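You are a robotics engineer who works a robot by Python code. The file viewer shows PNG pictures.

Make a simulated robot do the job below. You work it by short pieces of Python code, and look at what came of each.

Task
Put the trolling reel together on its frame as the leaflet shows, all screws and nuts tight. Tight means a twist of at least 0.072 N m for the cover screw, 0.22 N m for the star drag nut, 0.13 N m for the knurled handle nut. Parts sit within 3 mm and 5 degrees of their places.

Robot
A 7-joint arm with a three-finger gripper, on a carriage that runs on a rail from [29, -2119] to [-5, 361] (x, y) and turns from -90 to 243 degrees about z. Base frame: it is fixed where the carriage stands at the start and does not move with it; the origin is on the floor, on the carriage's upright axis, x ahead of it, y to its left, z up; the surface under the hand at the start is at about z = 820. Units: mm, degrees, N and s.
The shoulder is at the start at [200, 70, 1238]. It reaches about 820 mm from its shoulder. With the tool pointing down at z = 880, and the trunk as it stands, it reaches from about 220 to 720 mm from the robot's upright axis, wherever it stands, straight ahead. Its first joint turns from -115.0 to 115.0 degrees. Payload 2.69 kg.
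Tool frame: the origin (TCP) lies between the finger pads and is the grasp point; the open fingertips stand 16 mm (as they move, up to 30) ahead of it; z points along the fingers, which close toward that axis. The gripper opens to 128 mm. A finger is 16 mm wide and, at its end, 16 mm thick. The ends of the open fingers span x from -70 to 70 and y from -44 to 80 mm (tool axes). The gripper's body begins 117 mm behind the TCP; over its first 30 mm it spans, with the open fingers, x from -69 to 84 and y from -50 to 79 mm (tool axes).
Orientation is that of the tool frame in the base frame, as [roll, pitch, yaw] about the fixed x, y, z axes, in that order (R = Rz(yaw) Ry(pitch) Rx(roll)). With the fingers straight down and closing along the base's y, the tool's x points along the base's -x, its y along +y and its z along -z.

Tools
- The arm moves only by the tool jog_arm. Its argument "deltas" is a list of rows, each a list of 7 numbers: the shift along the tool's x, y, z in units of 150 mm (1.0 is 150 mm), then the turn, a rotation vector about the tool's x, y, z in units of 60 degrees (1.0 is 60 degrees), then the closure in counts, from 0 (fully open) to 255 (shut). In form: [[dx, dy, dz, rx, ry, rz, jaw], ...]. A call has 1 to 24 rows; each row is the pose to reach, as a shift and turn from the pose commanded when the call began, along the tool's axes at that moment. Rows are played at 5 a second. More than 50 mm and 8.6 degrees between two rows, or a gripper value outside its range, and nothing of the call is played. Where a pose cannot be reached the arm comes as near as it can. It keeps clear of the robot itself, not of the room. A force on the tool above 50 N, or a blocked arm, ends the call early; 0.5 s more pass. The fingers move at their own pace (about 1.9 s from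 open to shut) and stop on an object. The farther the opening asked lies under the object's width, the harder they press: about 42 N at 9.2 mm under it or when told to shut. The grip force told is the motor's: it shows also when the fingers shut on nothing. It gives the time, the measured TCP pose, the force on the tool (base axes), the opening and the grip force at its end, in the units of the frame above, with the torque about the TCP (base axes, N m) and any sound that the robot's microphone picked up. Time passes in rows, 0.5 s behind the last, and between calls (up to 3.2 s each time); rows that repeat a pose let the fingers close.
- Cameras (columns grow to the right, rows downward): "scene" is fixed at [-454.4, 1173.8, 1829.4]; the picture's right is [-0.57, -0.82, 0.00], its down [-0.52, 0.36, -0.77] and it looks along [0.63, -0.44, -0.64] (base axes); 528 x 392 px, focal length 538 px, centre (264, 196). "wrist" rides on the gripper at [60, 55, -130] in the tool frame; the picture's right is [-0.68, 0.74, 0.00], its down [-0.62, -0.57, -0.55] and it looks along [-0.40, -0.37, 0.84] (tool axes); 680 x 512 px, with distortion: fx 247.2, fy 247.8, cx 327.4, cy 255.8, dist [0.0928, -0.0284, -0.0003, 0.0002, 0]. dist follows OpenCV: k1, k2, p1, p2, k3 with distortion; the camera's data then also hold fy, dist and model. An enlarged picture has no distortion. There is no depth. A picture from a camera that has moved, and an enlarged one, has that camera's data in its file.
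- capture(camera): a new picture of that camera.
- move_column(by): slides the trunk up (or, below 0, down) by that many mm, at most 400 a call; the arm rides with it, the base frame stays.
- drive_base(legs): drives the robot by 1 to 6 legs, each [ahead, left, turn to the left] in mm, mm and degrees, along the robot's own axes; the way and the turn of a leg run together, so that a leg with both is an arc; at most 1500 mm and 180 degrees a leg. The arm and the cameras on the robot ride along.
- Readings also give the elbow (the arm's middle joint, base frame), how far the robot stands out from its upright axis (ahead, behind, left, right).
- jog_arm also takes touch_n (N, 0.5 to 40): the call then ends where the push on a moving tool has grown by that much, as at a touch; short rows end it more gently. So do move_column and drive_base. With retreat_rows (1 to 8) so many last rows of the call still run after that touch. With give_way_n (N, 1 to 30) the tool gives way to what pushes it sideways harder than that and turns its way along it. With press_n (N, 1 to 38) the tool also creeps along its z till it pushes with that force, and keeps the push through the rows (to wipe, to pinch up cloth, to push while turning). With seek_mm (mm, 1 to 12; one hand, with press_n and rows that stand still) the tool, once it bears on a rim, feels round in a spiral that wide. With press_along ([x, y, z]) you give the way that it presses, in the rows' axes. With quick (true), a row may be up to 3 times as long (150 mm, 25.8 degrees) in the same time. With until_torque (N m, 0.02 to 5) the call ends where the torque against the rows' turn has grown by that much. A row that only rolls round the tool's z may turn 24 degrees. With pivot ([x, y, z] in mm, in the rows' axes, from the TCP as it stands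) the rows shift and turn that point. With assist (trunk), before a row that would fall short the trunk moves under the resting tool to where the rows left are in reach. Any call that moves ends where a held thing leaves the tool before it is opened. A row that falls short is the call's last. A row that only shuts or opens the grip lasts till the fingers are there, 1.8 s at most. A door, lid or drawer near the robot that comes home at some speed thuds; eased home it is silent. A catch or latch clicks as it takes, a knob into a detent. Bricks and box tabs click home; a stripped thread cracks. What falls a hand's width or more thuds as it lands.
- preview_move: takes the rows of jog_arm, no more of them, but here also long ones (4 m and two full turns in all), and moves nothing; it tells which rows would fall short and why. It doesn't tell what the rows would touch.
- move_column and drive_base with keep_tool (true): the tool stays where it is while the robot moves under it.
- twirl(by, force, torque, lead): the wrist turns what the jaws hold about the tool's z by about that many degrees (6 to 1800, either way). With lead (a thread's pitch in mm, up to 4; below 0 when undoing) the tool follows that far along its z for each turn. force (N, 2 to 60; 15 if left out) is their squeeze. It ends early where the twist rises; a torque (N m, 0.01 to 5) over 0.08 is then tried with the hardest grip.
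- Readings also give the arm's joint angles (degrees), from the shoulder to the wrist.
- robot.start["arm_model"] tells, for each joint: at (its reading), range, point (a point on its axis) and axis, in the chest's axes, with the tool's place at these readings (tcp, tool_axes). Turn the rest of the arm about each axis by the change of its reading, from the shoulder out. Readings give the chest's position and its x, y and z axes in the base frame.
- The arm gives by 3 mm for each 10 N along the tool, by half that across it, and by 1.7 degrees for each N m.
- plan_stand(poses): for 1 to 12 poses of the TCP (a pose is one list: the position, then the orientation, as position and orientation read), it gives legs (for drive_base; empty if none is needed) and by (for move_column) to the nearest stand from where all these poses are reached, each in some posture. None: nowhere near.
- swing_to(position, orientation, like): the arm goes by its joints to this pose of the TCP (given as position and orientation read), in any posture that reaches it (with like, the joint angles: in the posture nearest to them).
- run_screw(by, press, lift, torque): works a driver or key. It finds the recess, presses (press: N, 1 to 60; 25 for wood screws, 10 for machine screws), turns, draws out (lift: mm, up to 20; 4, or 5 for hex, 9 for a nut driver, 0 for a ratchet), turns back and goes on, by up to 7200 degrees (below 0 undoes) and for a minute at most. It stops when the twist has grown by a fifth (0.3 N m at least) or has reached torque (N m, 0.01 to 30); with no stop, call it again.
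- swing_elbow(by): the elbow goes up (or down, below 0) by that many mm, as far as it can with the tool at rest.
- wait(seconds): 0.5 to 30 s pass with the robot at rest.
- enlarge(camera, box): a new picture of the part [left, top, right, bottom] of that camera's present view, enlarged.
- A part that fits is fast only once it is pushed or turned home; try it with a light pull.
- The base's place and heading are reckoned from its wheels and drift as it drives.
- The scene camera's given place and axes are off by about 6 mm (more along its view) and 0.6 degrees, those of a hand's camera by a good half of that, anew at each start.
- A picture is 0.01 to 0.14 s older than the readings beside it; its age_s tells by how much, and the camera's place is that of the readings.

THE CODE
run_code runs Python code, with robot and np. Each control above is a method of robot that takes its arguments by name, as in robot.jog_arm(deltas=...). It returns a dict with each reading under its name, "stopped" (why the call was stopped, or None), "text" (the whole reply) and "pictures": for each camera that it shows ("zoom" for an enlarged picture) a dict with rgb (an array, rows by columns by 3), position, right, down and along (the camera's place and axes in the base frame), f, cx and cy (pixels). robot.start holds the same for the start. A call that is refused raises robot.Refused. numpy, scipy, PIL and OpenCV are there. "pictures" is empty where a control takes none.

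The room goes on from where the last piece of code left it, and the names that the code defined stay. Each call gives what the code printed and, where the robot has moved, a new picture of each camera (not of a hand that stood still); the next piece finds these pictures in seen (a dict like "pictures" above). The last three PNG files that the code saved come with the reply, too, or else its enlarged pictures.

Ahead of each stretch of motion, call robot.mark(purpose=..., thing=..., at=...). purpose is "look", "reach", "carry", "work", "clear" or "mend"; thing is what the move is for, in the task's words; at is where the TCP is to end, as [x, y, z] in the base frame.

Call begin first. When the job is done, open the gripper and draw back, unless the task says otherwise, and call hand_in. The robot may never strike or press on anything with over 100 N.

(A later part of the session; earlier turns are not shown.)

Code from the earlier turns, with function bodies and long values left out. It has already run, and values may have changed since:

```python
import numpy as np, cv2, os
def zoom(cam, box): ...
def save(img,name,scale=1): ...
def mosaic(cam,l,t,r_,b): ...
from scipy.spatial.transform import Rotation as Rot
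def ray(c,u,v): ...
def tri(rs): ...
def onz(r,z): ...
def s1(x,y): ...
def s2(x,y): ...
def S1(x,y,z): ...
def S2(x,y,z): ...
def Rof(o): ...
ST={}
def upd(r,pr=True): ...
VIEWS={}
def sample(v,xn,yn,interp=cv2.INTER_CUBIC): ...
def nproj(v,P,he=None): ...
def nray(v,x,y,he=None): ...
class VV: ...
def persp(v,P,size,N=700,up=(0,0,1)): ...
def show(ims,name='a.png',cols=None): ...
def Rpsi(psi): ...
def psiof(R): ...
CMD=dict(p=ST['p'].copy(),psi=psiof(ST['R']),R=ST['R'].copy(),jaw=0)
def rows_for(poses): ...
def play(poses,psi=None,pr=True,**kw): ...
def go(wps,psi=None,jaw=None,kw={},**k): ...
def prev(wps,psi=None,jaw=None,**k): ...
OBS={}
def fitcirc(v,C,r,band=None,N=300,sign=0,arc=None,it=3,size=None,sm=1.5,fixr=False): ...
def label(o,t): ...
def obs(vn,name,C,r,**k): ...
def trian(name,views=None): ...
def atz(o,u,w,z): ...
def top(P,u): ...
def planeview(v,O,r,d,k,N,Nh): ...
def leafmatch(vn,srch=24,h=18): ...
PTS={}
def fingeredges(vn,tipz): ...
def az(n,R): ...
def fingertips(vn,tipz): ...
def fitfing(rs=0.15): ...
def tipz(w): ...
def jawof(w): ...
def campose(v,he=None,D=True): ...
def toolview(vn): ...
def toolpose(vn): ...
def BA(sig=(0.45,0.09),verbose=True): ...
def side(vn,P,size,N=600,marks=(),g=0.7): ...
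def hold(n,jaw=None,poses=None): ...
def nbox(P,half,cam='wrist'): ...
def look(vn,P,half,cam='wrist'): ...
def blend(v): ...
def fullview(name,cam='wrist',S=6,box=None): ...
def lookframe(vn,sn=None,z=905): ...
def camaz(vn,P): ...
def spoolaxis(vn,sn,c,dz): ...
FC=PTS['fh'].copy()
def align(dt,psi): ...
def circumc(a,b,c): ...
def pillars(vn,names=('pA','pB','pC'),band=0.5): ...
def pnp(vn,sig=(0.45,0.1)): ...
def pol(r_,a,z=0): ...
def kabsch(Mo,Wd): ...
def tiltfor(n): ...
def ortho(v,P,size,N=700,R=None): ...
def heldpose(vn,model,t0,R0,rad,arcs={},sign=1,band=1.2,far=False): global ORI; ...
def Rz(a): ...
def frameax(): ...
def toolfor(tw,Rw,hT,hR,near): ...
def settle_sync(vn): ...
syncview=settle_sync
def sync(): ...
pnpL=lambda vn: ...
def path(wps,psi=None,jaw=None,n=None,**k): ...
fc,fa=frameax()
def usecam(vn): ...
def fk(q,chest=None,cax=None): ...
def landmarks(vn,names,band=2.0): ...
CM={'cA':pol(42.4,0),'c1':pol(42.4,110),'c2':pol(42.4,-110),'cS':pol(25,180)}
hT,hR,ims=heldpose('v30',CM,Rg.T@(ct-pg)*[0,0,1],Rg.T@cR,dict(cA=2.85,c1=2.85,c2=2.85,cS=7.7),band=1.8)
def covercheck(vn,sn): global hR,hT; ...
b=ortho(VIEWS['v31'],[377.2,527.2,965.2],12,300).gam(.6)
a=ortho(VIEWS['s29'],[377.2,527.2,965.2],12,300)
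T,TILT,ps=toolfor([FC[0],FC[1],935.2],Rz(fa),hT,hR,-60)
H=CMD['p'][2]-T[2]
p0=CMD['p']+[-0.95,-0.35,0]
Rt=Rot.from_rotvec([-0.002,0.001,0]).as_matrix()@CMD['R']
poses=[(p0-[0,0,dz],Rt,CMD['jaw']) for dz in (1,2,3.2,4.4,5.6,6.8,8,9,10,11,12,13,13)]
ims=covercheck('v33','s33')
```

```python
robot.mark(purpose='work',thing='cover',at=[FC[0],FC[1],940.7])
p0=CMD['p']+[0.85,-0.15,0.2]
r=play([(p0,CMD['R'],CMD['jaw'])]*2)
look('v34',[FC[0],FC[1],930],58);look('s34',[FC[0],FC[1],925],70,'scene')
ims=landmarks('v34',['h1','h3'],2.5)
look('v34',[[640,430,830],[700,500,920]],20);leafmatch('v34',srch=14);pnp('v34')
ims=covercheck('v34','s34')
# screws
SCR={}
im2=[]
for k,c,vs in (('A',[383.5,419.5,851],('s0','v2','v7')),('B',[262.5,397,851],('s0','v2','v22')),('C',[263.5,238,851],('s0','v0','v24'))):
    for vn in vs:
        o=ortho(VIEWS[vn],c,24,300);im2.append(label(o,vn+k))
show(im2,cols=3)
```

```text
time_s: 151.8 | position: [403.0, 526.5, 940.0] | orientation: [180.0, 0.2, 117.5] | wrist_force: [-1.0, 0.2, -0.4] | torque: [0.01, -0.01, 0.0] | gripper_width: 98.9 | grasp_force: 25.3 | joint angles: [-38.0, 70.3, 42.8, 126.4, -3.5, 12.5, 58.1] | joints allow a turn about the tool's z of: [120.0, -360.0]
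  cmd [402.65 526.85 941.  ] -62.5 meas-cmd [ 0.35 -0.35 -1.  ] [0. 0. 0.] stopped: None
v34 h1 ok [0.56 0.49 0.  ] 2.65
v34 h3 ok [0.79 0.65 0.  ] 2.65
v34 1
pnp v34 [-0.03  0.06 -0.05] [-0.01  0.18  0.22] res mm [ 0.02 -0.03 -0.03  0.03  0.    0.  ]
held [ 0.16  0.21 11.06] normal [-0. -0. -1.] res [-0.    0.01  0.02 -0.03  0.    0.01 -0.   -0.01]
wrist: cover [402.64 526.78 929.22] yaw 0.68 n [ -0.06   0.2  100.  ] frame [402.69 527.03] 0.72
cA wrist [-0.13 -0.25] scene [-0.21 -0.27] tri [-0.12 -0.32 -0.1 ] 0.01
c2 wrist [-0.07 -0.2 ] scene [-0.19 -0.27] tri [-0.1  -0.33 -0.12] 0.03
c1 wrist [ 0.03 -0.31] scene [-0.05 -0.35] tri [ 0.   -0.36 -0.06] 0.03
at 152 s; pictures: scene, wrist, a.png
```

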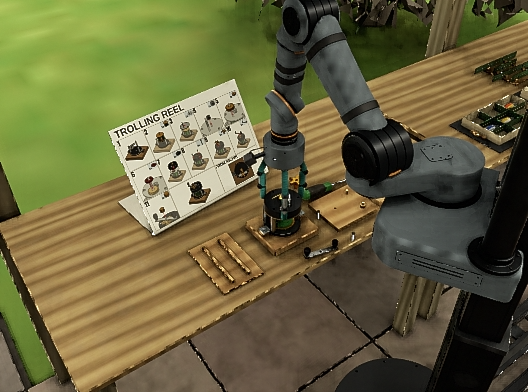

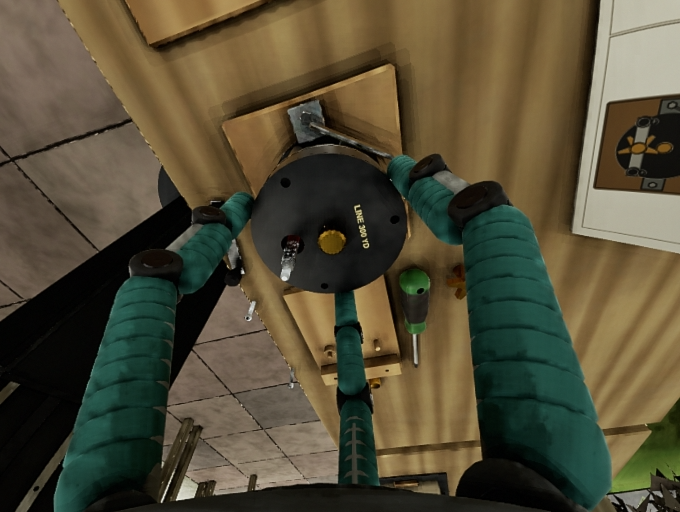

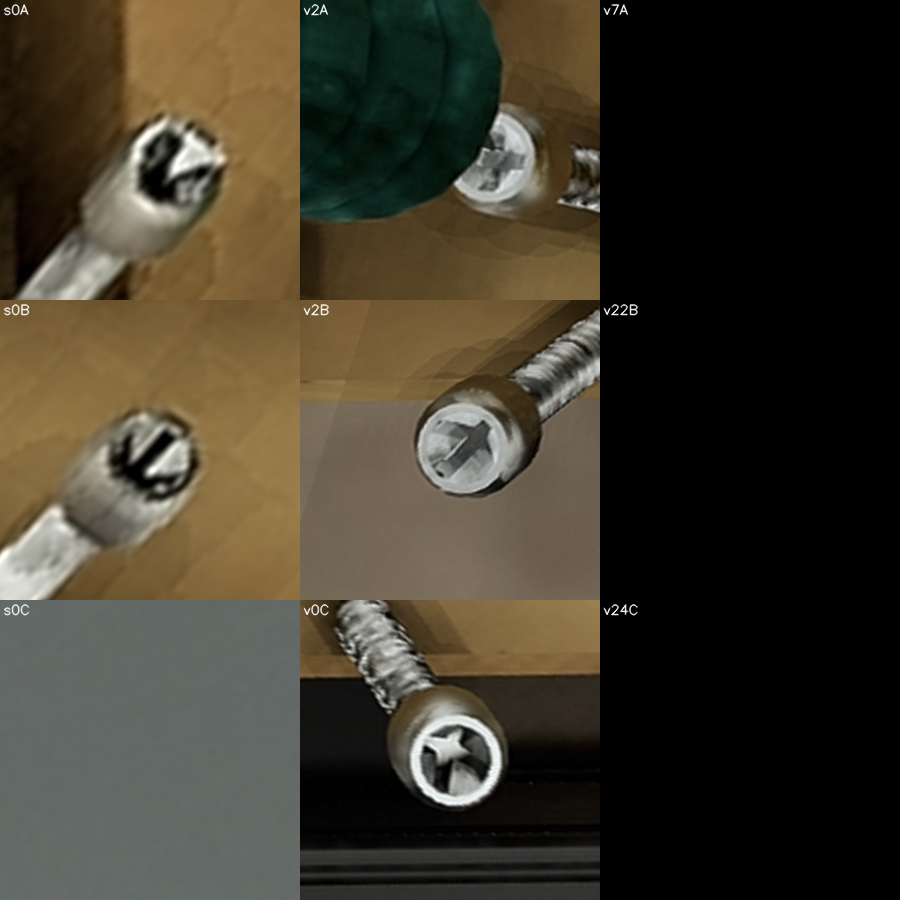

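```python
PTS['sA'],e=tri([im2[0].ray(177,158),im2[1].ray(196,158)]);print(PTS['sA'],e)
PTS['sB'],e=tri([im2[3].ray(153,155),im2[4].ray(161,147)]);print(PTS['sB'],e)
PTS['sC']=onz(im2[7].ray(156,161),PTS['sA'][2]);print(PTS['sC'])
ims=[]
for vn,k in (('v22','sA'),('v28','sA'),('v34','sB'),('s0','sB')):
    if vn=='v34': look('v34',PTS[k]-[0,0,15],20)
    o=side(vn,PTS[k]-[0,0,15],44,440,g=0.9)
    for z,r_ in ((0,3.6),(-5,4.75),(820.1-PTS[k][2],1.8)): o.circ(PTS[k]+[0,0,z],r_,n=24)
    ims.append(o)
show(ims)
```

```text
[383.27 416.57 850.07] [0.33639422064318114, 0.33639422064327834]
[262.51 396.36 850.47] [0.03214232306808352, 0.032142323068019056]
[262.25 237.27 850.07]
at 152 s; pictures: a.png
```

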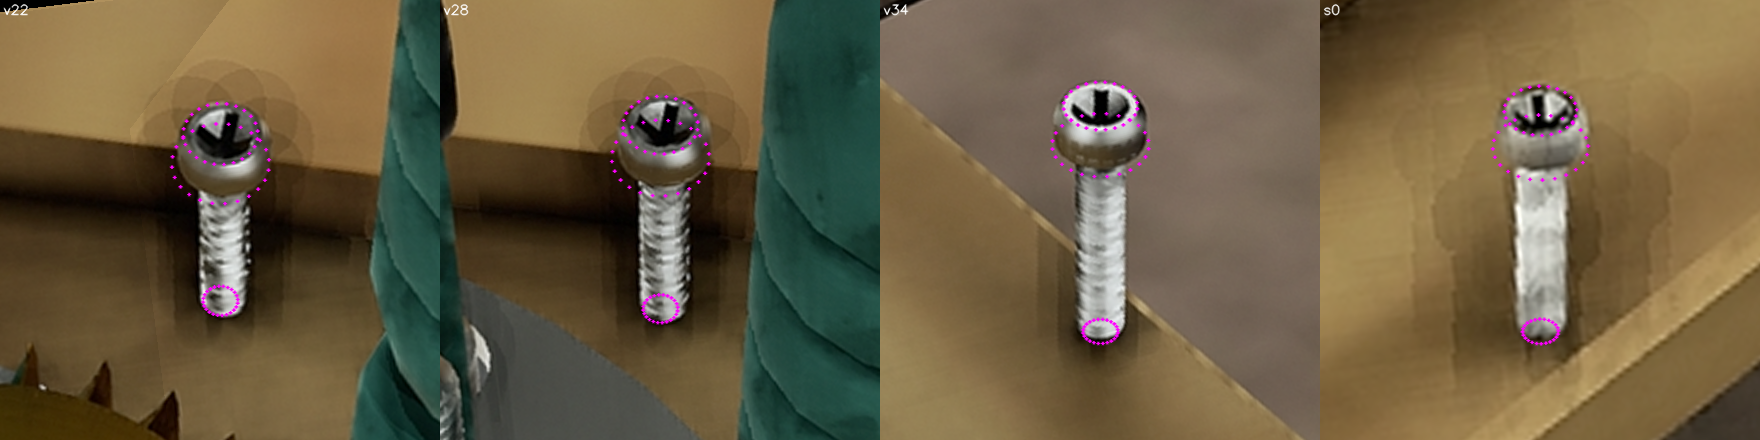

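```python
for k in ('sA','sB','sC'): PTS[k][2]=850.3
TILT=np.zeros(3)
for k in ('sA','sB','sC'):
    P=PTS[k];rows=rows_for([(np.array([402,527,1010.]),Rpsi(-60),0),(np.array([P[0],P[1],960.]),Rpsi(-30),0),(np.array([P[0],P[1],871.]),Rpsi(-30),0)])
    print(k,robot.preview_move(deltas=rows)['text'])
robot.mark(purpose='clear',thing='cover',at=[402.6,526.8,995])
p0=CMD['p'].copy();Rt=CMD['R']
poses=[(p0,Rt,jawof(110))]+[(p0+[0,0,dz],Rt,jawof(110)) for dz in (8,28,50,62)]
r=play(poses,pr=False)
P=PTS['sA']
robot.mark(purpose='reach',thing='cover screw',at=[P[0],P[1],871])
wp=[[388,440,1008],[P[0],P[1],960],[P[0],P[1],892]]
r=go(wp,psi=0,jaw=jawof(24),n=13,rnd=35,ease=0.9,jaw_win=(0.25,0.6),rot_win=(0.0,0.8))
look('v35',P,18);look('s35',[FC[0],FC[1],925],70,'scene');look('s35',P+[0,0,10],35,'scene')
show([side('v35',P,50,600),side('s35',P+[0,0,10],70,600),side('s35',[FC[0],FC[1],925],130,600)])
```

```text
sA every row is in reach
sB every row is in reach
sC every row is in reach
time_s: 156.4 | position: [383.6, 415.3, 891.7] | orientation: [179.9, -0.4, -179.9] | wrist_force: [0.0, 0.8, 0.3] | torque: [-0.01, -0.01, 0.01] | gripper_width: 24.1 | grasp_force: 0.0 | joint angles: [-28.6, 82.0, 51.6, 128.7, -17.0, 0.2, -5.9] | joints allow a turn about the tool's z of: [360.0, -310.0]
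  cmd [383.27 416.57 892.  ] 0 meas-cmd [ 0.33 -1.27 -0.3 ] [0.1 0.4 0.1] stopped: None
at 156 s; pictures: scene, wrist, a.png
```

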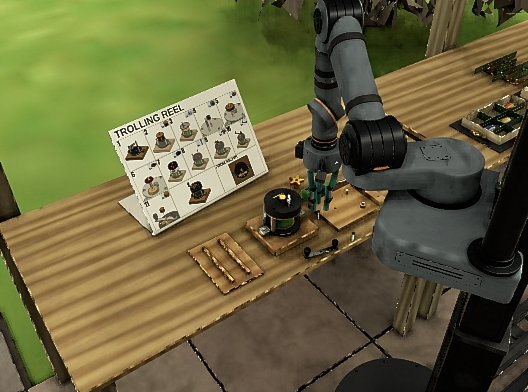

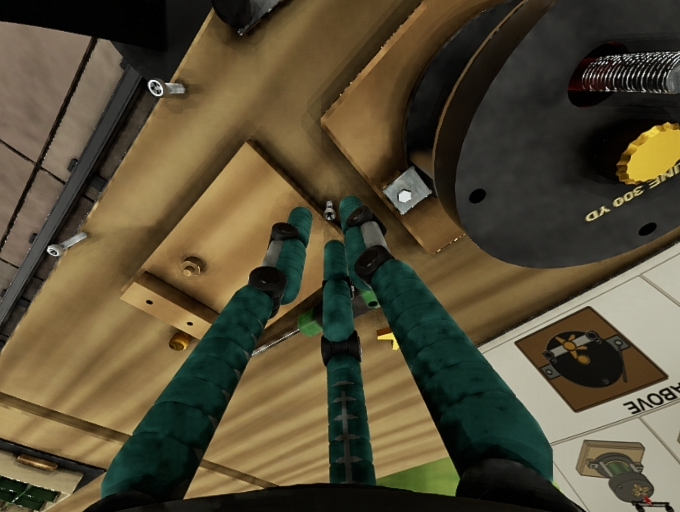

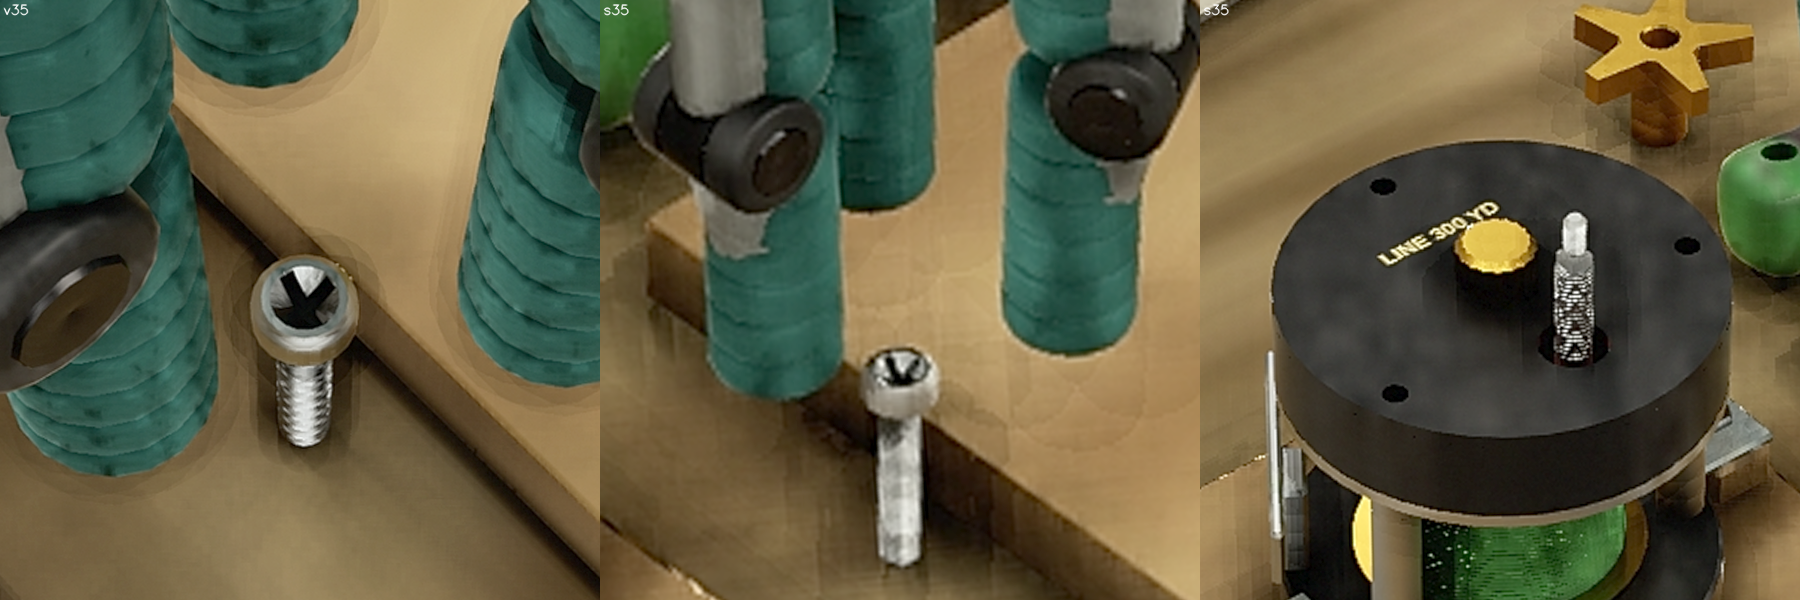

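```python
def mapcover(sn,z=929.25):
    out=[]
    for k,kk in (('kA','pA'),('kB','pB'),('kC','pC')):
        o=fitcirc(sn,[*PTS[kk][:2],z],2.8,band=1.5,sign=1,N=240);PTS[k]=o.C.copy();print(k,(o.C-PTS[kk])[:2],round(o.r,2),round(o.err,2));out.append(o)
    return out
ims=mapcover('s35')
def landmarks(vn,names,band=2.0):
    ims=[]
    for k in names:
        r0={'star':5.0,'cS':7.7}.get(k,2.84 if k[0] in 'ck' else 2.70)
        x,y=nproj(VIEWS[vn],PTS[k]);c,R=campose(VIEWS[vn])
        if abs(x)>1.3 or abs(y)>1.0 or (PTS[k]-c)@R[:,2]<30: continue
        look(vn,PTS[k],8);o=fitcirc(vn,PTS[k],r0,band=band,sign=0 if k=='star' else 1)
        ok=o.err<0.06 and abs(o.r-r0)<0.14 and o.inl>0.9
        if ok: OBS[(vn,k)]=o.nn
        print(vn,k,'ok' if ok else 'rejected',(o.C-PTS[k])[:2],round(o.r,2),end=' | ');ims.append(label(o,k))
    print();return ims
ims+=landmarks('v35',['h2','h3','kA','kB']);pnp('v35')
def screwtop(vn,P):
    o=fitcirc(vn,P,4.65,band=1.8,size=18,N=360,arc=((camaz(vn,P)+70)%360,(camaz(vn,P)-70)%360));o.img=o.raw.copy()
    o=ortho(VIEWS[vn],P,14,420);o.circ(P,3.3,n=24);o.draw(P);return o
o=screwtop('v35',PTS['sA']);print(toolpose('v35')[0])
show([o]+ims[3:])
```

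```text
kA [ 0.02 -0.34] 2.82 0.06
kB [ 0.07 -0.44] 2.82 0.05
kC [ 0.12 -0.44] 2.77 0.06
v35 h2 ok [ 0.2  -1.29] 2.72 | v35 h3 ok [ 0.08 -1.26] 2.73 | v35 kA ok [ 0.53 -0.42] 2.87 | v35 kB ok [ 0.29 -0.53] 2.87 | 
pnp v35 [0.04 0.02 0.02] [-0.08  0.51 -0.31] res mm [-0.   -0.01  0.   -0.    0.   -0.02  0.01  0.02]
[383.37 415.93 891.14]
at 156 s; pictures: none, as the robot has not moved
```

```python
o=ortho(VIEWS['v35'],PTS['sA'],14,420);o.circ(o.P,3.3,n=24);o.draw(o.P)
o2_=ortho(VIEWS['s35'],PTS['sA'],14,420);o2_.circ(o.P,3.3,n=24);o2_.draw(o.P)
show([o,o2_])
```

```text
at 156 s; pictures: a.png
```

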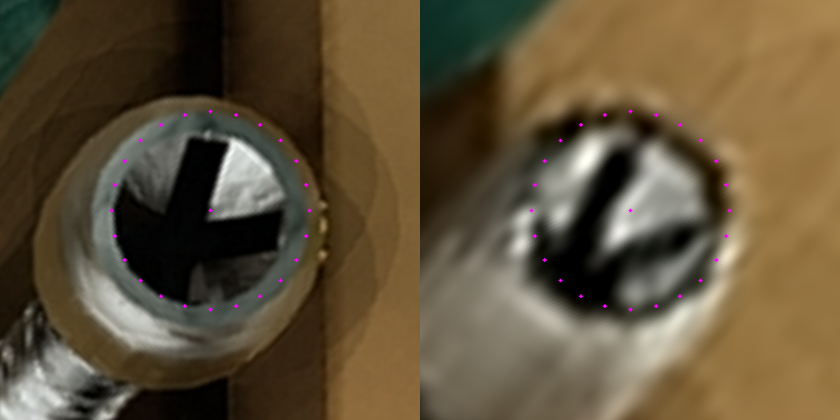

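```python
PTS['sA']=o.w(200,217);syncview('v35')
G=np.array([*PTS['sA'][:2],871.2])
poses,psi=path([G+[0,0,10],G],psi=0,jaw=jawof(19),n=5,ease=0.8)
r=play(poses+hold(1,poses=poses),psi)
def headintool(vn,z):
    o=ortho(toolview(vn),[0,0,z],16,480);o.circ(o.P,3.3,n=24);o.draw(o.P);return o
look('v36',PTS['sA'],14);landmarks('v36',['h2','h3','kA','kB']);pnp('v36');p,R=toolpose('v36');print(p,p[:2]-PTS['sA'][:2])
show([headintool('v36',p[2]-850.3)])
```

```text
view tool [383.37 415.93 891.14] - cmd [ 0.1  -0.64 -0.86] - meas [-0.23  0.63 -0.56] tilt [0.13 0.4 ] psi 0.09
time_s: 158.2 | position: [384.7, 416.3, 871.2] | orientation: [-179.8, 0.0, -179.9] | wrist_force: [0.9, 0.3, 0.0] | torque: [-0.01, 0.05, -0.03] | gripper_width: 18.3 | grasp_force: 0.2 | joint angles: [-35.5, 88.8, 56.3, 123.0, -17.3, 0.5, -5.8] | joints allow a turn about the tool's z of: [360.0, -310.0]
  cmd [383.04 416.9  871.2 ] 0 meas-cmd [ 1.66 -0.6   0.  ] [-0.2 -0.   0.1] stopped: None
v36 h2 ok [ 0.29 -1.  ] 2.73 | v36 h3 ok [ 0.19 -1.04] 2.74 | v36 kB ok [ 0.5  -0.62] 2.87 | 
pnp v36 [-0.01 -0.02  0.01] [-0.29  0.67 -0.28] res mm [-0.02 -0.01  0.02  0.01  0.01 -0.02]
[384.6  416.93 870.84] [1.56 0.03]
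at 158 s; pictures: scene, wrist, a.png
```

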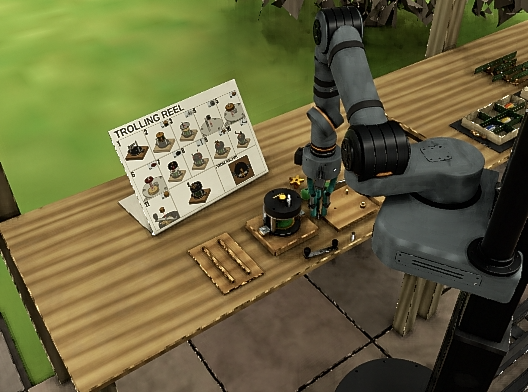

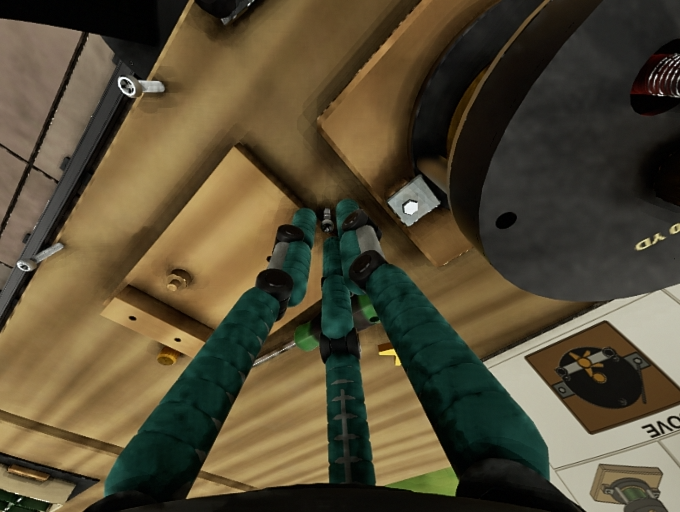

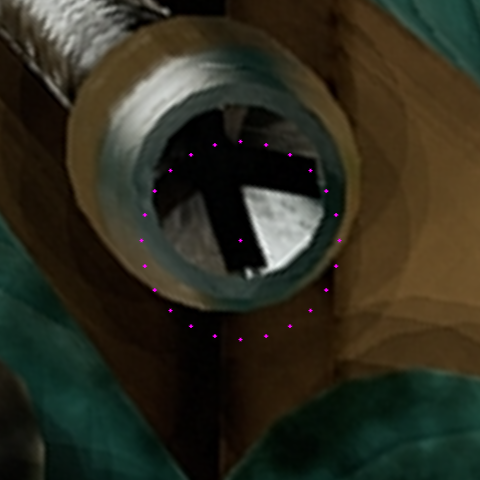

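```python
syncview('v36')
G=np.array([*PTS['sA'][:2],871.0]);Rt=CMD['R']
poses=[(G,Rt,CMD['jaw'])]*2+[(G,Rt,255)]*3
r=play(poses)
look('v37',G-[0,0,35],22);look('s37',G-[0,0,30],30,'scene');landmarks('v37',['h2','h3','kB']);pnp('v37');p,R=toolpose('v37');print(p)
def screwview(vn,sn,z0=20.6):
    p,R=toolpose(vn);out=[]
    o=persp(toolview(vn),[0,0,z0+16],44,600,up=(0,0,-1));o.gam(.8)
    for zz,r_ in ((z0,3.3),(z0+30.2,2.0)): o.circ([0,0,zz],r_,n=24)
    out.append(o)
    if sn:
        o=side(sn,p+R@[0,0,z0+16],44,600)
        for zz,r_ in ((z0,3.3),(z0+30.2,2.0)): o.circ(p+R@[0,0,zz],r_,n=24)
        out.append(o)
    return out
show(screwview('v37','s37'))
```

```text
view tool [384.6  416.93 870.84] - cmd [ 1.56  0.03 -0.36] - meas [-0.1   0.63 -0.36] tilt [-0.23 -0.09] psi 0.08
time_s: 160.0 | position: [384.1, 416.7, 870.0] | orientation: [-179.8, 0.1, -179.9] | wrist_force: [-0.1, 0.0, -0.2] | mean force: [0.09, 0.25, -0.08] | torque: [0.01, -0.01, -0.01] | gripper_width: 8.2 | grasp_force: 41.8 | joint angles: [-35.9, 89.3, 56.3, 123.1, -17.4, 0.5, -5.8] | joints allow a turn about the tool's z of: [360.0, -310.0]
  cmd [383.04 416.9  871.  ] 0.1 meas-cmd [ 1.06 -0.2  -1.  ] [ 0.03 -0.01  0.02] stopped: None
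v37 h2 ok [1.05 0.81] 2.7 | v37 h3 ok [1.24 0.79] 2.72 | v37 kB ok [ 0.57 -0.81] 2.83 | 
pnp v37 [-0.11  0.02 -0.09] [-0.93  0.92  0.46] res mm [-0.03 -0.01  0.    0.01  0.02 -0.01]
[382.83 417.02 870.75]
at 160 s; pictures: scene, wrist, a.png
```

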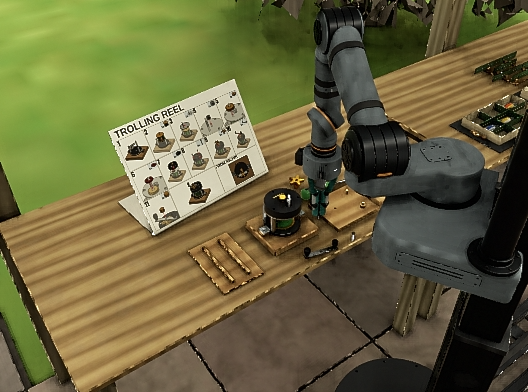

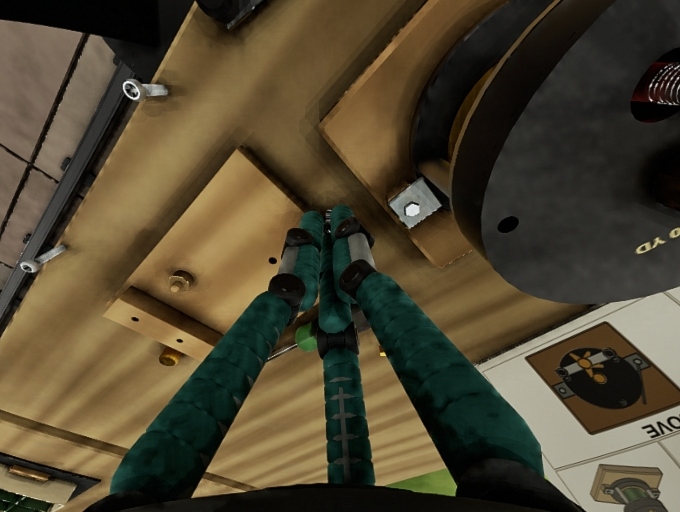

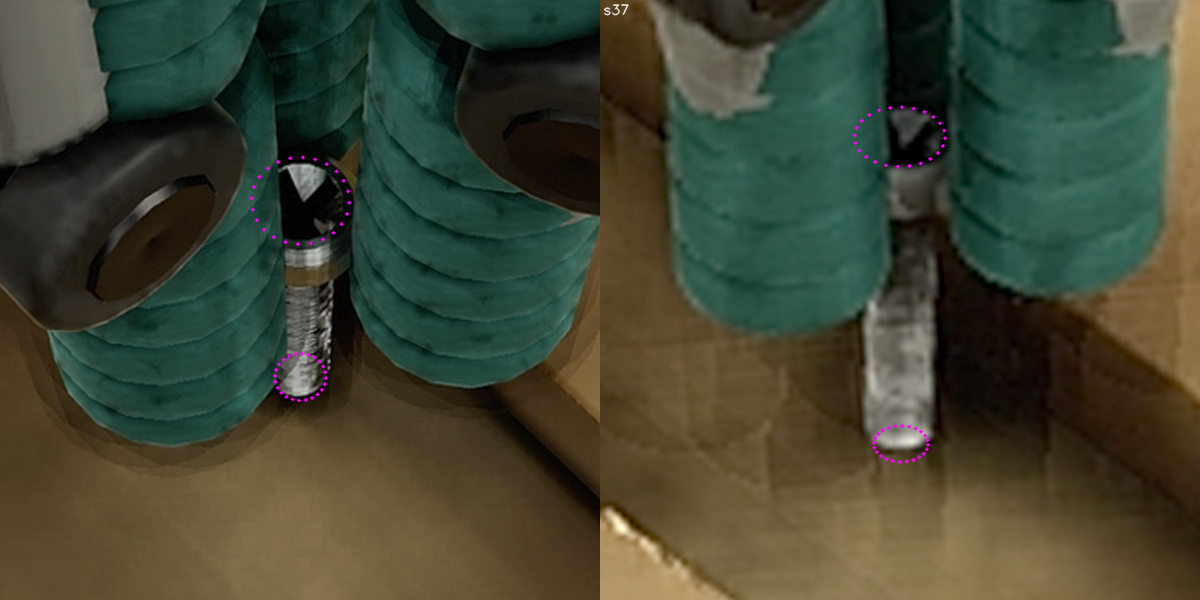

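```python
syncview('v37')
K=PTS['kA'];robot.mark(purpose='carry',thing='cover screw',at=[K[0],K[1],961])
p0=CMD['p'];T=np.array([K[0],K[1],985.5])
wp=[[p0[0],p0[1],1005],[T[0],T[1],1008],T]
r=go(wp,psi=90,n=14,rnd=40,ease=0.9,rot_win=(0.1,0.9))
def atscrew(vn,sn,k,lm):
    K=PTS[k];look(vn,K+[0,0,15],24);look(sn,K+[0,0,20],30,'scene');landmarks(vn,lm);pnp(vn);p,R=toolpose(vn);print(p,'axis at hole level',(p+R@[0,0,50.6]-K))
    ims=screwview(vn,sn,20.4);ims[1].circ(K,2.85,(255,255,0),n=24)
    q=(K-p)@R;ims[0].circ(q,2.85,(255,255,0),n=24);return ims
show(atscrew('v38','s38','kA',['kA','kB','kC','star']))
```

```text
view tool [382.83 417.02 870.75] - cmd [-0.21  0.11 -0.25] - meas [-1.27  0.32  0.75] tilt [-0.32 -0.12] psi -0.01
time_s: 163.5 | position: [443.7, 526.4, 986.1] | orientation: [179.9, 0.4, -90.2] | wrist_force: [-0.3, 0.2, 0.7] | torque: [0.01, -0.01, 0.02] | gripper_width: 8.2 | grasp_force: 41.8 | joint angles: [-26.6, 56.3, 34.4, 123.1, -5.9, 26.1, -96.2] | joints allow a turn about the tool's z of: [270.0, -80.0]
  cmd [445.18 527.19 985.5 ] 90 meas-cmd [-1.48 -0.79  0.6 ] [ 0.4  0.1 -0.2] stopped: None
v38 kA rejected [-0.08 -1.2 ] 2.86 | v38 kB rejected [-0.17 -1.27] 2.72 | v38 kC ok [-0.16 -1.03] 2.85 | v38 star ok [-0.1  -1.08] 5.03 | 
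pnp v38 [0.07 0.01 0.  ] [0.18 0.71 0.02] res mm [0.   0.01 0.01 0.  ]
[444.02 527.12 986.25] axis at hole level [-1.25  0.31  6.4 ]
at 164 s; pictures: scene, wrist, a.png
```

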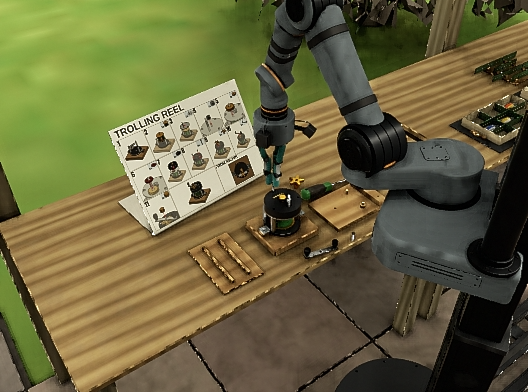

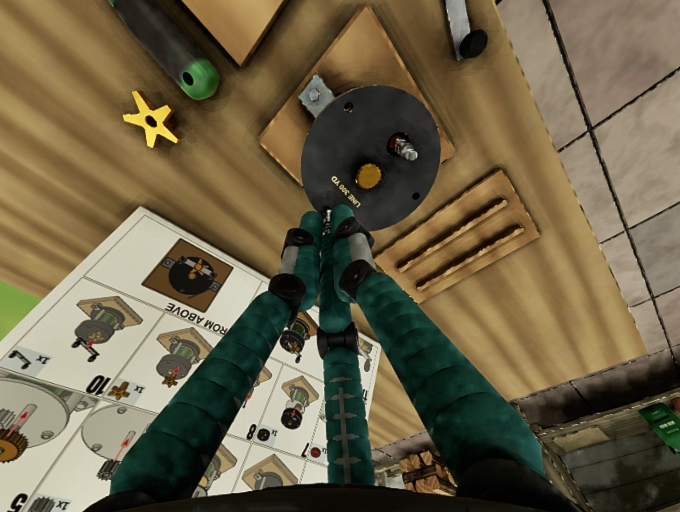

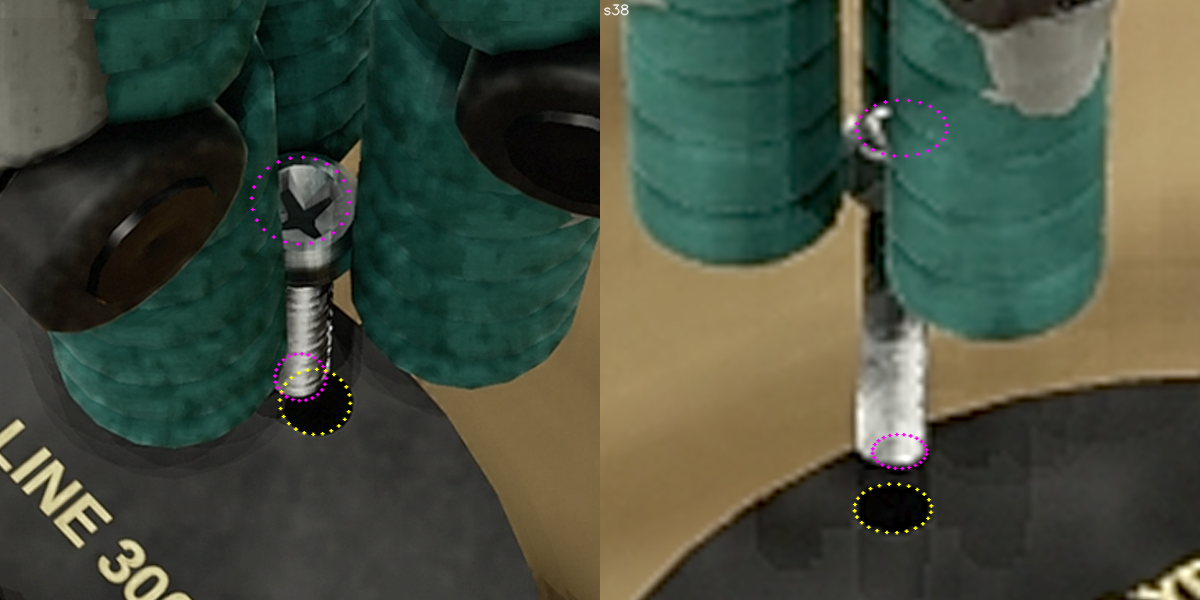

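```python
syncview('v38')
def insert_screw(k,kk,e,psi,touch=3.0):
    K=PTS[k];p,R=CMD['p'],CMD['R']
    tip=np.array([K[0]+e[0],K[1]+e[1],p[2]-50.6]);tt=R.T@(tip-p);print('tip in tool',tt)
    Rt=Rpsi(psi);aim=0.7*K[:2]+0.3*PTS[kk][:2]
    T=np.r_[aim,0]-Rt@tt*[1,1,0];H=p[2]-980
    zs=[p[2]-1,980+H*0.55,980+H*0.25,980.3,978.8,977,974.5,971,967.5,964.5,962.5,961,959.8,958.6,957.4]
    return play([(T+[0,0,z],Rt,CMD['jaw']) for z in zs],psi,touch_n=touch)
r=insert_screw('kA','pA',(-0.97,0.94),90)
show(atscrew('v39','s39','kA',['kB','kC','star']))
```

```text
view tool [444.02 527.12 986.25] - cmd [-1.16 -0.07  0.75] - meas [0.32 0.72 0.15] tilt [0.43 0.11] psi 89.79
tip in tool [-0.63 -0.28 50.61]
time_s: 167.0 | position: [444.8, 525.7, 960.6] | orientation: [-179.7, 0.0, -89.8] | wrist_force: [0.0, -0.9, -0.3] | torque: [-0.02, -0.01, 0.0] | gripper_width: 8.2 | grasp_force: 42.1 | joint angles: [-27.2, 57.0, 39.1, 123.2, -5.1, 20.1, -94.7] | joints allow a turn about the tool's z of: [270.0, -90.0] | stopped in row 15: the force on the tool changed by as much as was asked; the commanded pose now lies on the row's line, as far along as the tool got
  cmd [444.8 525.7 960.6] 90.2 meas-cmd [0. 0. 0.] [0. 0. 0.] stopped: stopped in row 15: the force on the tool changed by as much as was asked; the commanded pose now lies on the row's line, as far along as the tool got
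v39 kB rejected [ 0.02 -0.85] 2.7 | v39 kC ok [ 0.21 -0.72] 2.84 | v39 star ok [ 0.26 -0.75] 5.03 | 
pnp v39 [0.05 0.02 0.01] [-0.13  0.49  0.04] res mm [0.01 0.01 0.01 0.  ]
[444.64 526.26 960.75] axis at hole level [ -0.26  -0.9  -19.1 ]
at 167 s; pictures: scene, wrist, a.png
```

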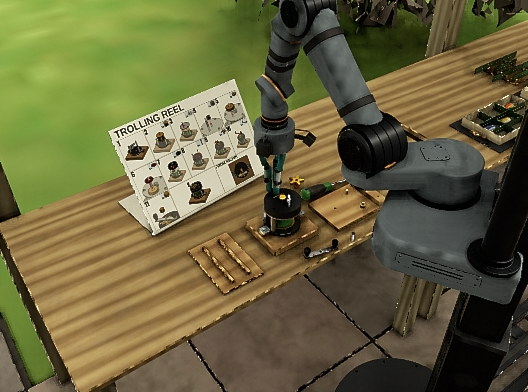

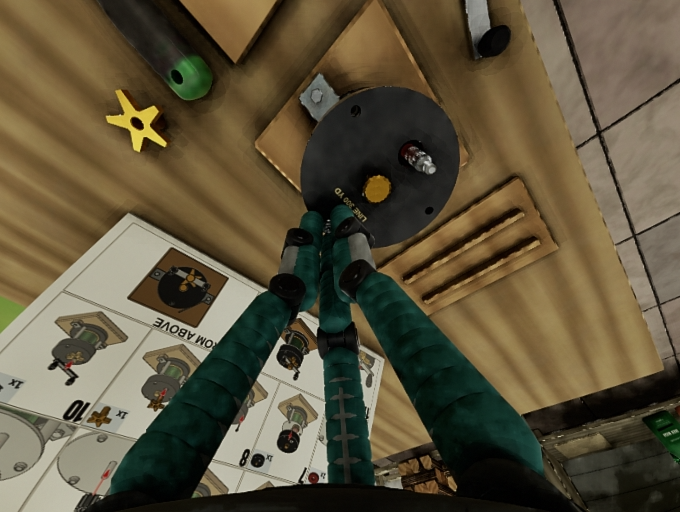

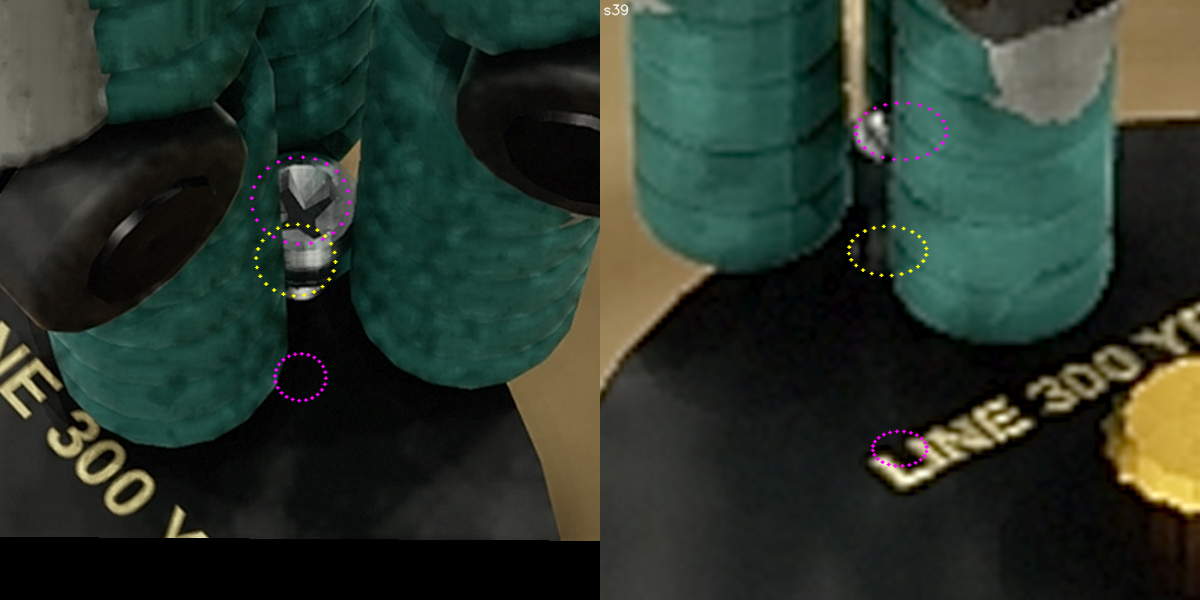

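```python
syncview('v39')
robot.mark(purpose='work',thing='cover screw',at=[445.2,527.5,957.5])
G=np.array([445.1,527.35,960.1])
r=play([(G,Rpsi(90),255)]*2,90)
def twirl(**k):
    r=robot.twirl(**k);upd(r);sync();CMD['jaw']=jawof(r['gripper_width']);return r
r=twirl(by=720,force=15,lead=0.8,torque=0.06)
def headz(vn,sn,k):
    K=PTS[k];look(vn,K+[0,0,8],22);look(sn,K+[0,0,12],25,'scene');landmarks(vn,[a for a in ('kA','kB','kC','star','h1') if a!=k and a not in FILLED]);pnp(vn);p,R=toolpose(vn);print('tool',p,p[:2]-PTS['p'+k[1]][:2])
    out=[]
    for v_ in (vn,sn):
        o=side(v_,K+[0,0,6],36,600,g=0.7)
        for z,col in ((933.45,(0,255,0)),(940.35,(255,0,255))): o.circ([*PTS['p'+k[1]][:2],z],3.3,col,n=24)
        out.append(o)
    return out
FILLED=set()
show(headz('v40','s40','kA'))
```

```text
view tool [444.64 526.26 960.75] - cmd [-0.16  0.56  0.15] - meas [-0.16  0.56  0.15] tilt [ 0.04 -0.32] psi 90.21
time_s: 167.5 | position: [446.5, 526.8, 959.2] | orientation: [-180.0, -0.5, -89.7] | wrist_force: [-1.3, 0.1, 0.2] | torque: [0.0, 0.02, -0.03] | gripper_width: 8.2 | grasp_force: 41.5 | joint angles: [-27.3, 56.6, 39.5, 122.4, -6.6, 20.9, -93.0] | joints allow a turn about the tool's z of: [270.0, -90.0]
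  cmd [445.1  527.35 960.1 ] 90 meas-cmd [ 1.4  -0.55 -0.9 ] [-0.5 -0.   0.3] stopped: None
time_s: 203.4 | position: [446.1, 527.0, 959.1] | orientation: [-179.9, 0.2, 89.3] | wrist_force: [0.2, 0.6, 0.4] | mean force: [-0.19, -0.09, -0.81] | torque: [-0.02, 0.01, -0.01] | gripper_width: 15.0 | grasp_force: 0.1 | joint angles: [-32.9, 63.6, 40.9, 118.4, -6.6, 24.1, 84.9] | fingers rolled: 720.0 | strokes: 5
v40 kB ok [ 1.25 -0.27] 2.81 | v40 kC ok [ 1.01 -0.58] 2.83 | v40 star rejected [0.75 0.36] 4.37 | v40 h1 rejected [0.79 0.89] 2.61 | 
pnp v40 [-0.04  0.04 -0.09] [-0.57  0.54  0.41] res mm [-0.02  0.04 -0.   -0.03]
tool [445.07 527.53 959.55] [-0.09 -0.  ]
at 203 s; pictures: scene, wrist, a.png
```

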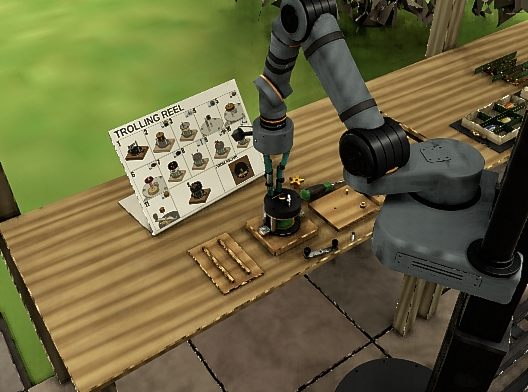

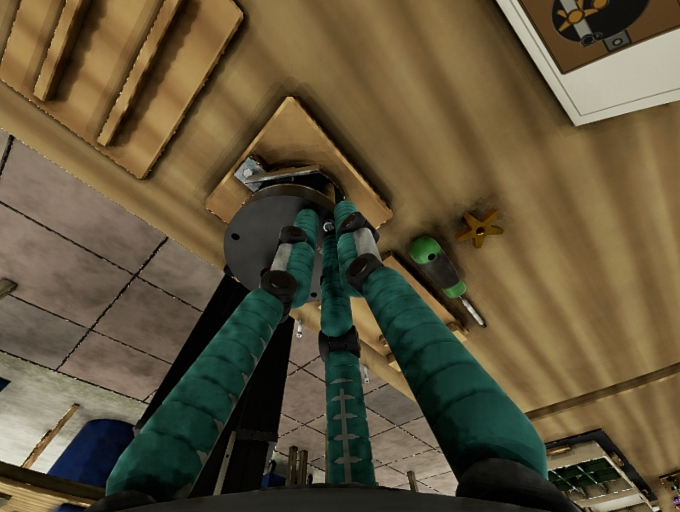

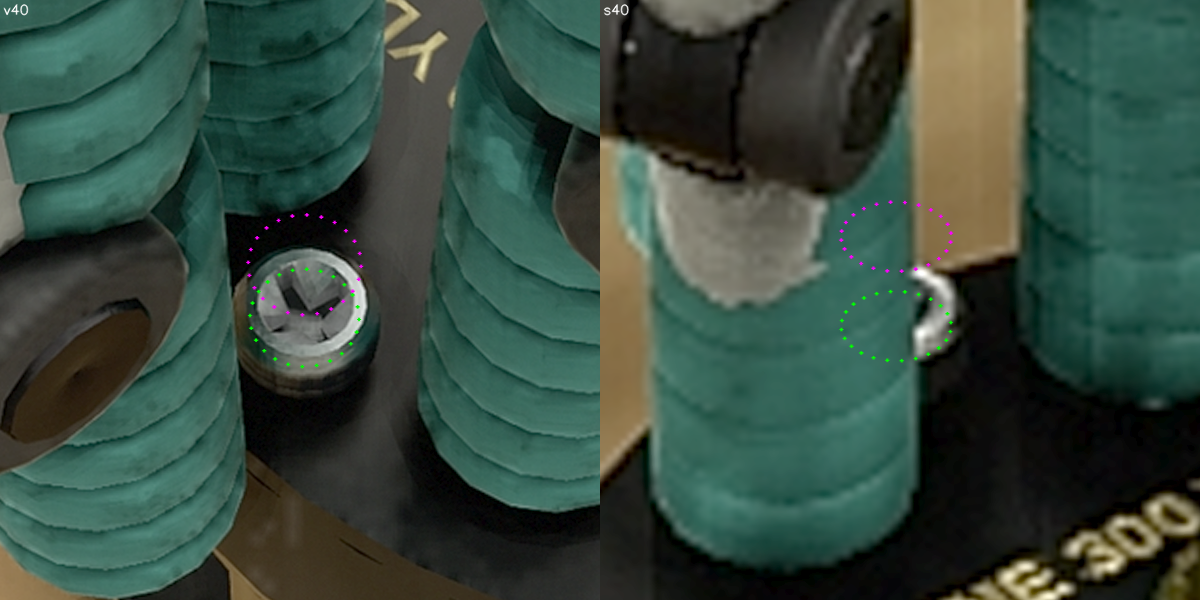

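```python
r=twirl(by=1260,force=25,lead=0.7,torque=0.11)
show(headz('v41','s41','kA'))
```

```text
time_s: 276.0 | position: [445.9, 527.7, 957.1] | orientation: [179.9, -0.4, -175.7] | wrist_force: [-0.2, 0.0, -0.9] | mean force: [0.02, 0.1, -0.06] | torque: [-0.02, 0.02, -0.01] | gripper_width: 14.5 | grasp_force: 0.3 | joint angles: [-10.5, 34.2, 37.2, 130.8, -2.5, 14.3, -1.9] | fingers rolled: 1024.0 | strokes: 8 | stopped: the twist at the wrist rose to the torque asked for
v41 kB rejected [0.73 0.55] 2.84 | v41 kC rejected [0.04 0.8 ] 2.23 | v41 star rejected [ 0.72 -0.8 ] 4.65 | v41 h1 ok [0.87 0.89] 2.67 | 
pnp v41 [-0.06  0.04 -0.09] [-0.22  0.08  0.16] res mm [-0.01 -0.  ]
tool [445.46 527.56 957.28] [0.29 0.02]
at 276 s; pictures: scene, wrist, a.png
```

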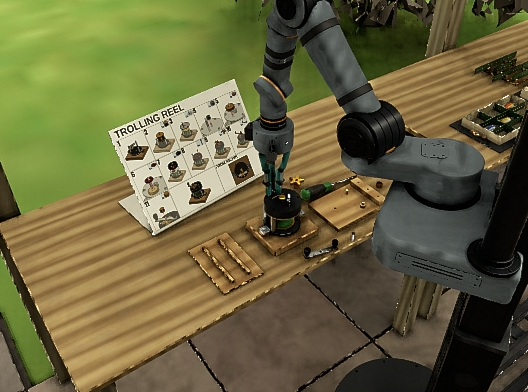

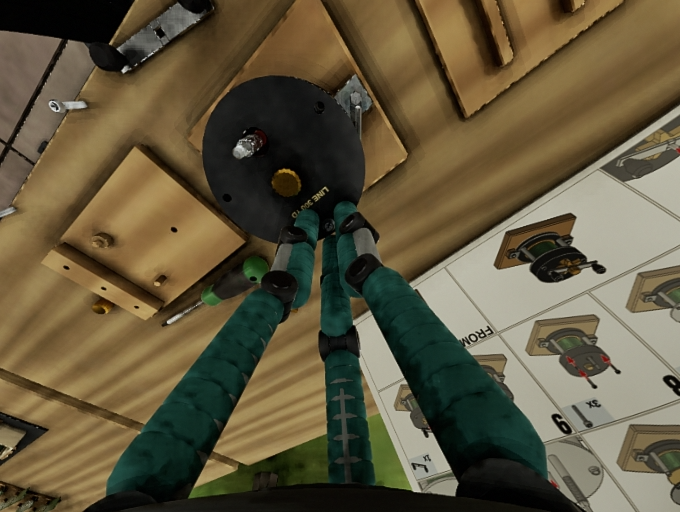

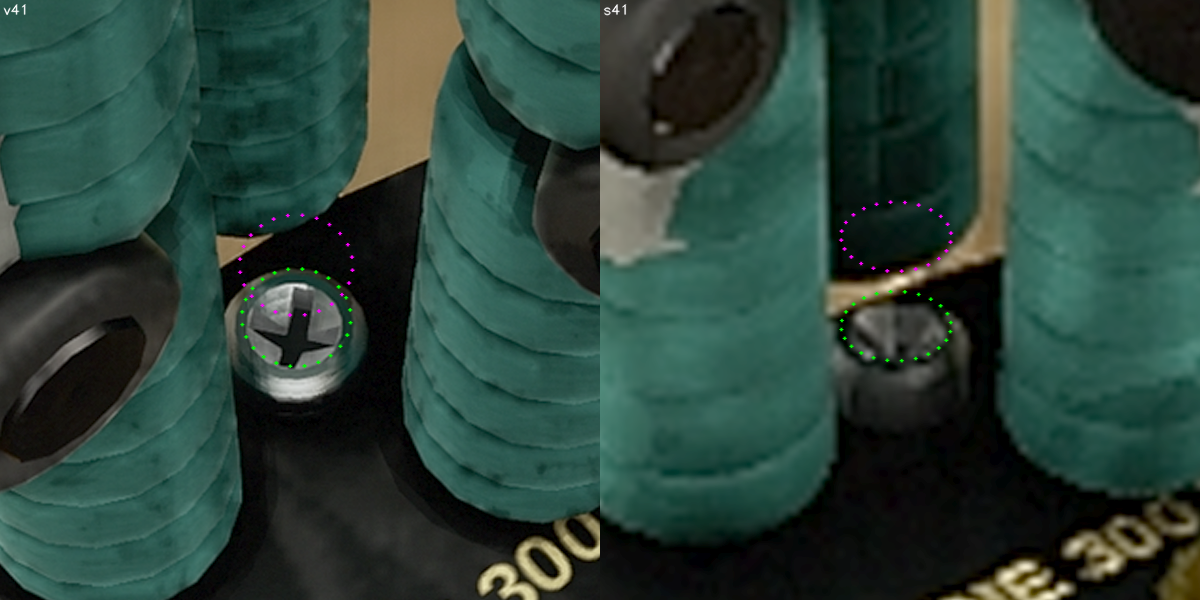

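```python
FILLED.add('kA')
robot.mark(purpose='clear',thing='cover screw',at=[445.5,527.5,1000])
p0=CMD['p'].copy();Rt=CMD['R']
r=play([(p0+[0,0,dz],Rt,jawof(w_)) for dz,w_ in ((4,16),(18,20),(36,24),(46,24))],pr=False)
P=PTS['sB'];TILT=np.zeros(3)
robot.mark(purpose='reach',thing='cover screw',at=[P[0],P[1],873])
wp=[[350,455,1003],[P[0],P[1],950],[P[0],P[1],896]]
prev(wp,psi=0,n=14)
r=go(wp,psi=0,jaw=jawof(24),n=14,rnd=45,ease=0.95)
look('v42',P,18);look('s42',[FC[0],FC[1],925],70,'scene');look('s42',P+[0,0,10],35,'scene')
landmarks('v42',['h1','h2','h3','kB','star']);pnp('v42');print(toolpose('v42')[0])
o=ortho(VIEWS['v42'],P,14,420);o.circ(o.P,3.3,n=24);o.draw(o.P)
show([o,side('s42',P+[0,0,10],70,600),side('s42',[FC[0],FC[1],925],130,600)])
```

```text
would fall short: row 19, 20, 21, 22, 23, 24 (row 19: the arm would meet the robot's body; short by 7.0 mm and 9.0 degrees; another posture of the arm reaches the last pose; with assist the robot looks for a place from which the rows are in reach)
Traceback (most recent call last):
  File "code88", line 10, in <module>
    r=go(wp,psi=0,jaw=jawof(24),n=14,rnd=45,ease=0.95)
  File "code9", line 52, in go
    poses,psi=path(wps,psi,jaw,**k);return play(poses,psi,**kw)
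                                           ~~~~^^^^^^^^^^^^^^^^
  File "code9", line 41, in play
    r=robot.jog_arm(deltas=rows_for(poses),**kw);upd(r,pr)
Refused: row 3 steps farther than a row can; nothing moved
at 277 s; pictures: scene, wrist
```

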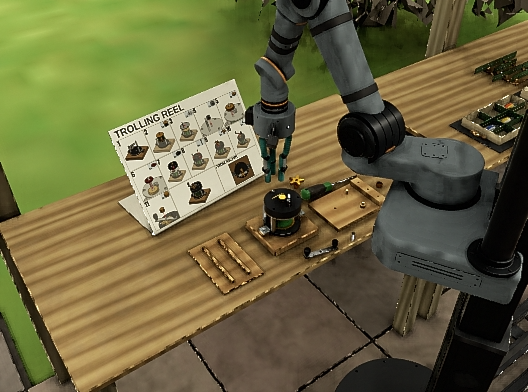

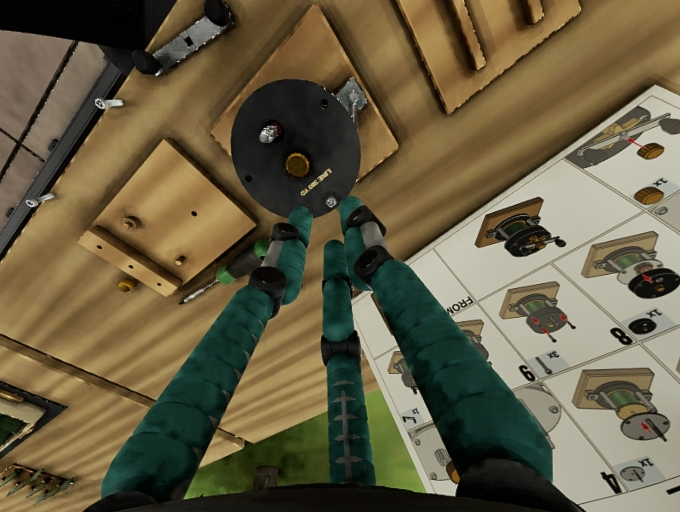

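```python
def fixpsi():
    q=ST['r']['joint angles'];est=25-(q[0]+q[1]+q[4]+q[6]);CMD['psi']=est+(CMD['psi']-est+180)%360-180
_sync=sync
def sync(): _sync();fixpsi()
fixpsi();print(CMD['psi'],ST['r']['joint angles'])
look('s42',[FC[0],FC[1],925],70,'scene')
for k,kk in (('kB','pB'),('kC','pC')):
    o=fitcirc('s42',[*PTS[kk][:2],929.25],2.8,band=1.5,sign=1,N=240);print(k,(o.C-PTS[kk])[:2],round(o.r,2),round(o.err,2))
for ps in (0,-40,40,90):
    print(ps,end=' ');prev(wp+[[P[0],P[1],873]],psi=ps,n=14)
P2=PTS['sC']
for ps in (0,-40,40,90):
    print('C',ps,end=' ');prev([[350,400,1003],[P2[0],P2[1],950],[P2[0],P2[1],873]],psi=ps,n=14)
```

```text
4.299650932643232 [-9.4, 32.8, 27.9, 131.3, -5.5, 24.4, -3.8]
kB [ 0.31 -0.42] 2.8 0.05
kC [ 0.07 -0.4 ] 2.8 0.06
0 every row is in reach
-40 every row is in reach
40 every row is in reach
90 would fall short: row 10, 11, 12, 13, 14 (row 10: the arm would meet the robot's body; short by 25.0 mm and 6.0 degrees; another posture of the arm reaches the last pose; with assist the robot looks for a place from which the rows are in reach)
C 0 every row is in reach
C -40 every row is in reach
C 40 every row is in reach
C 90 every row is in reach
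at 277 s; pictures: scene, wrist, 802_zoom.png
```

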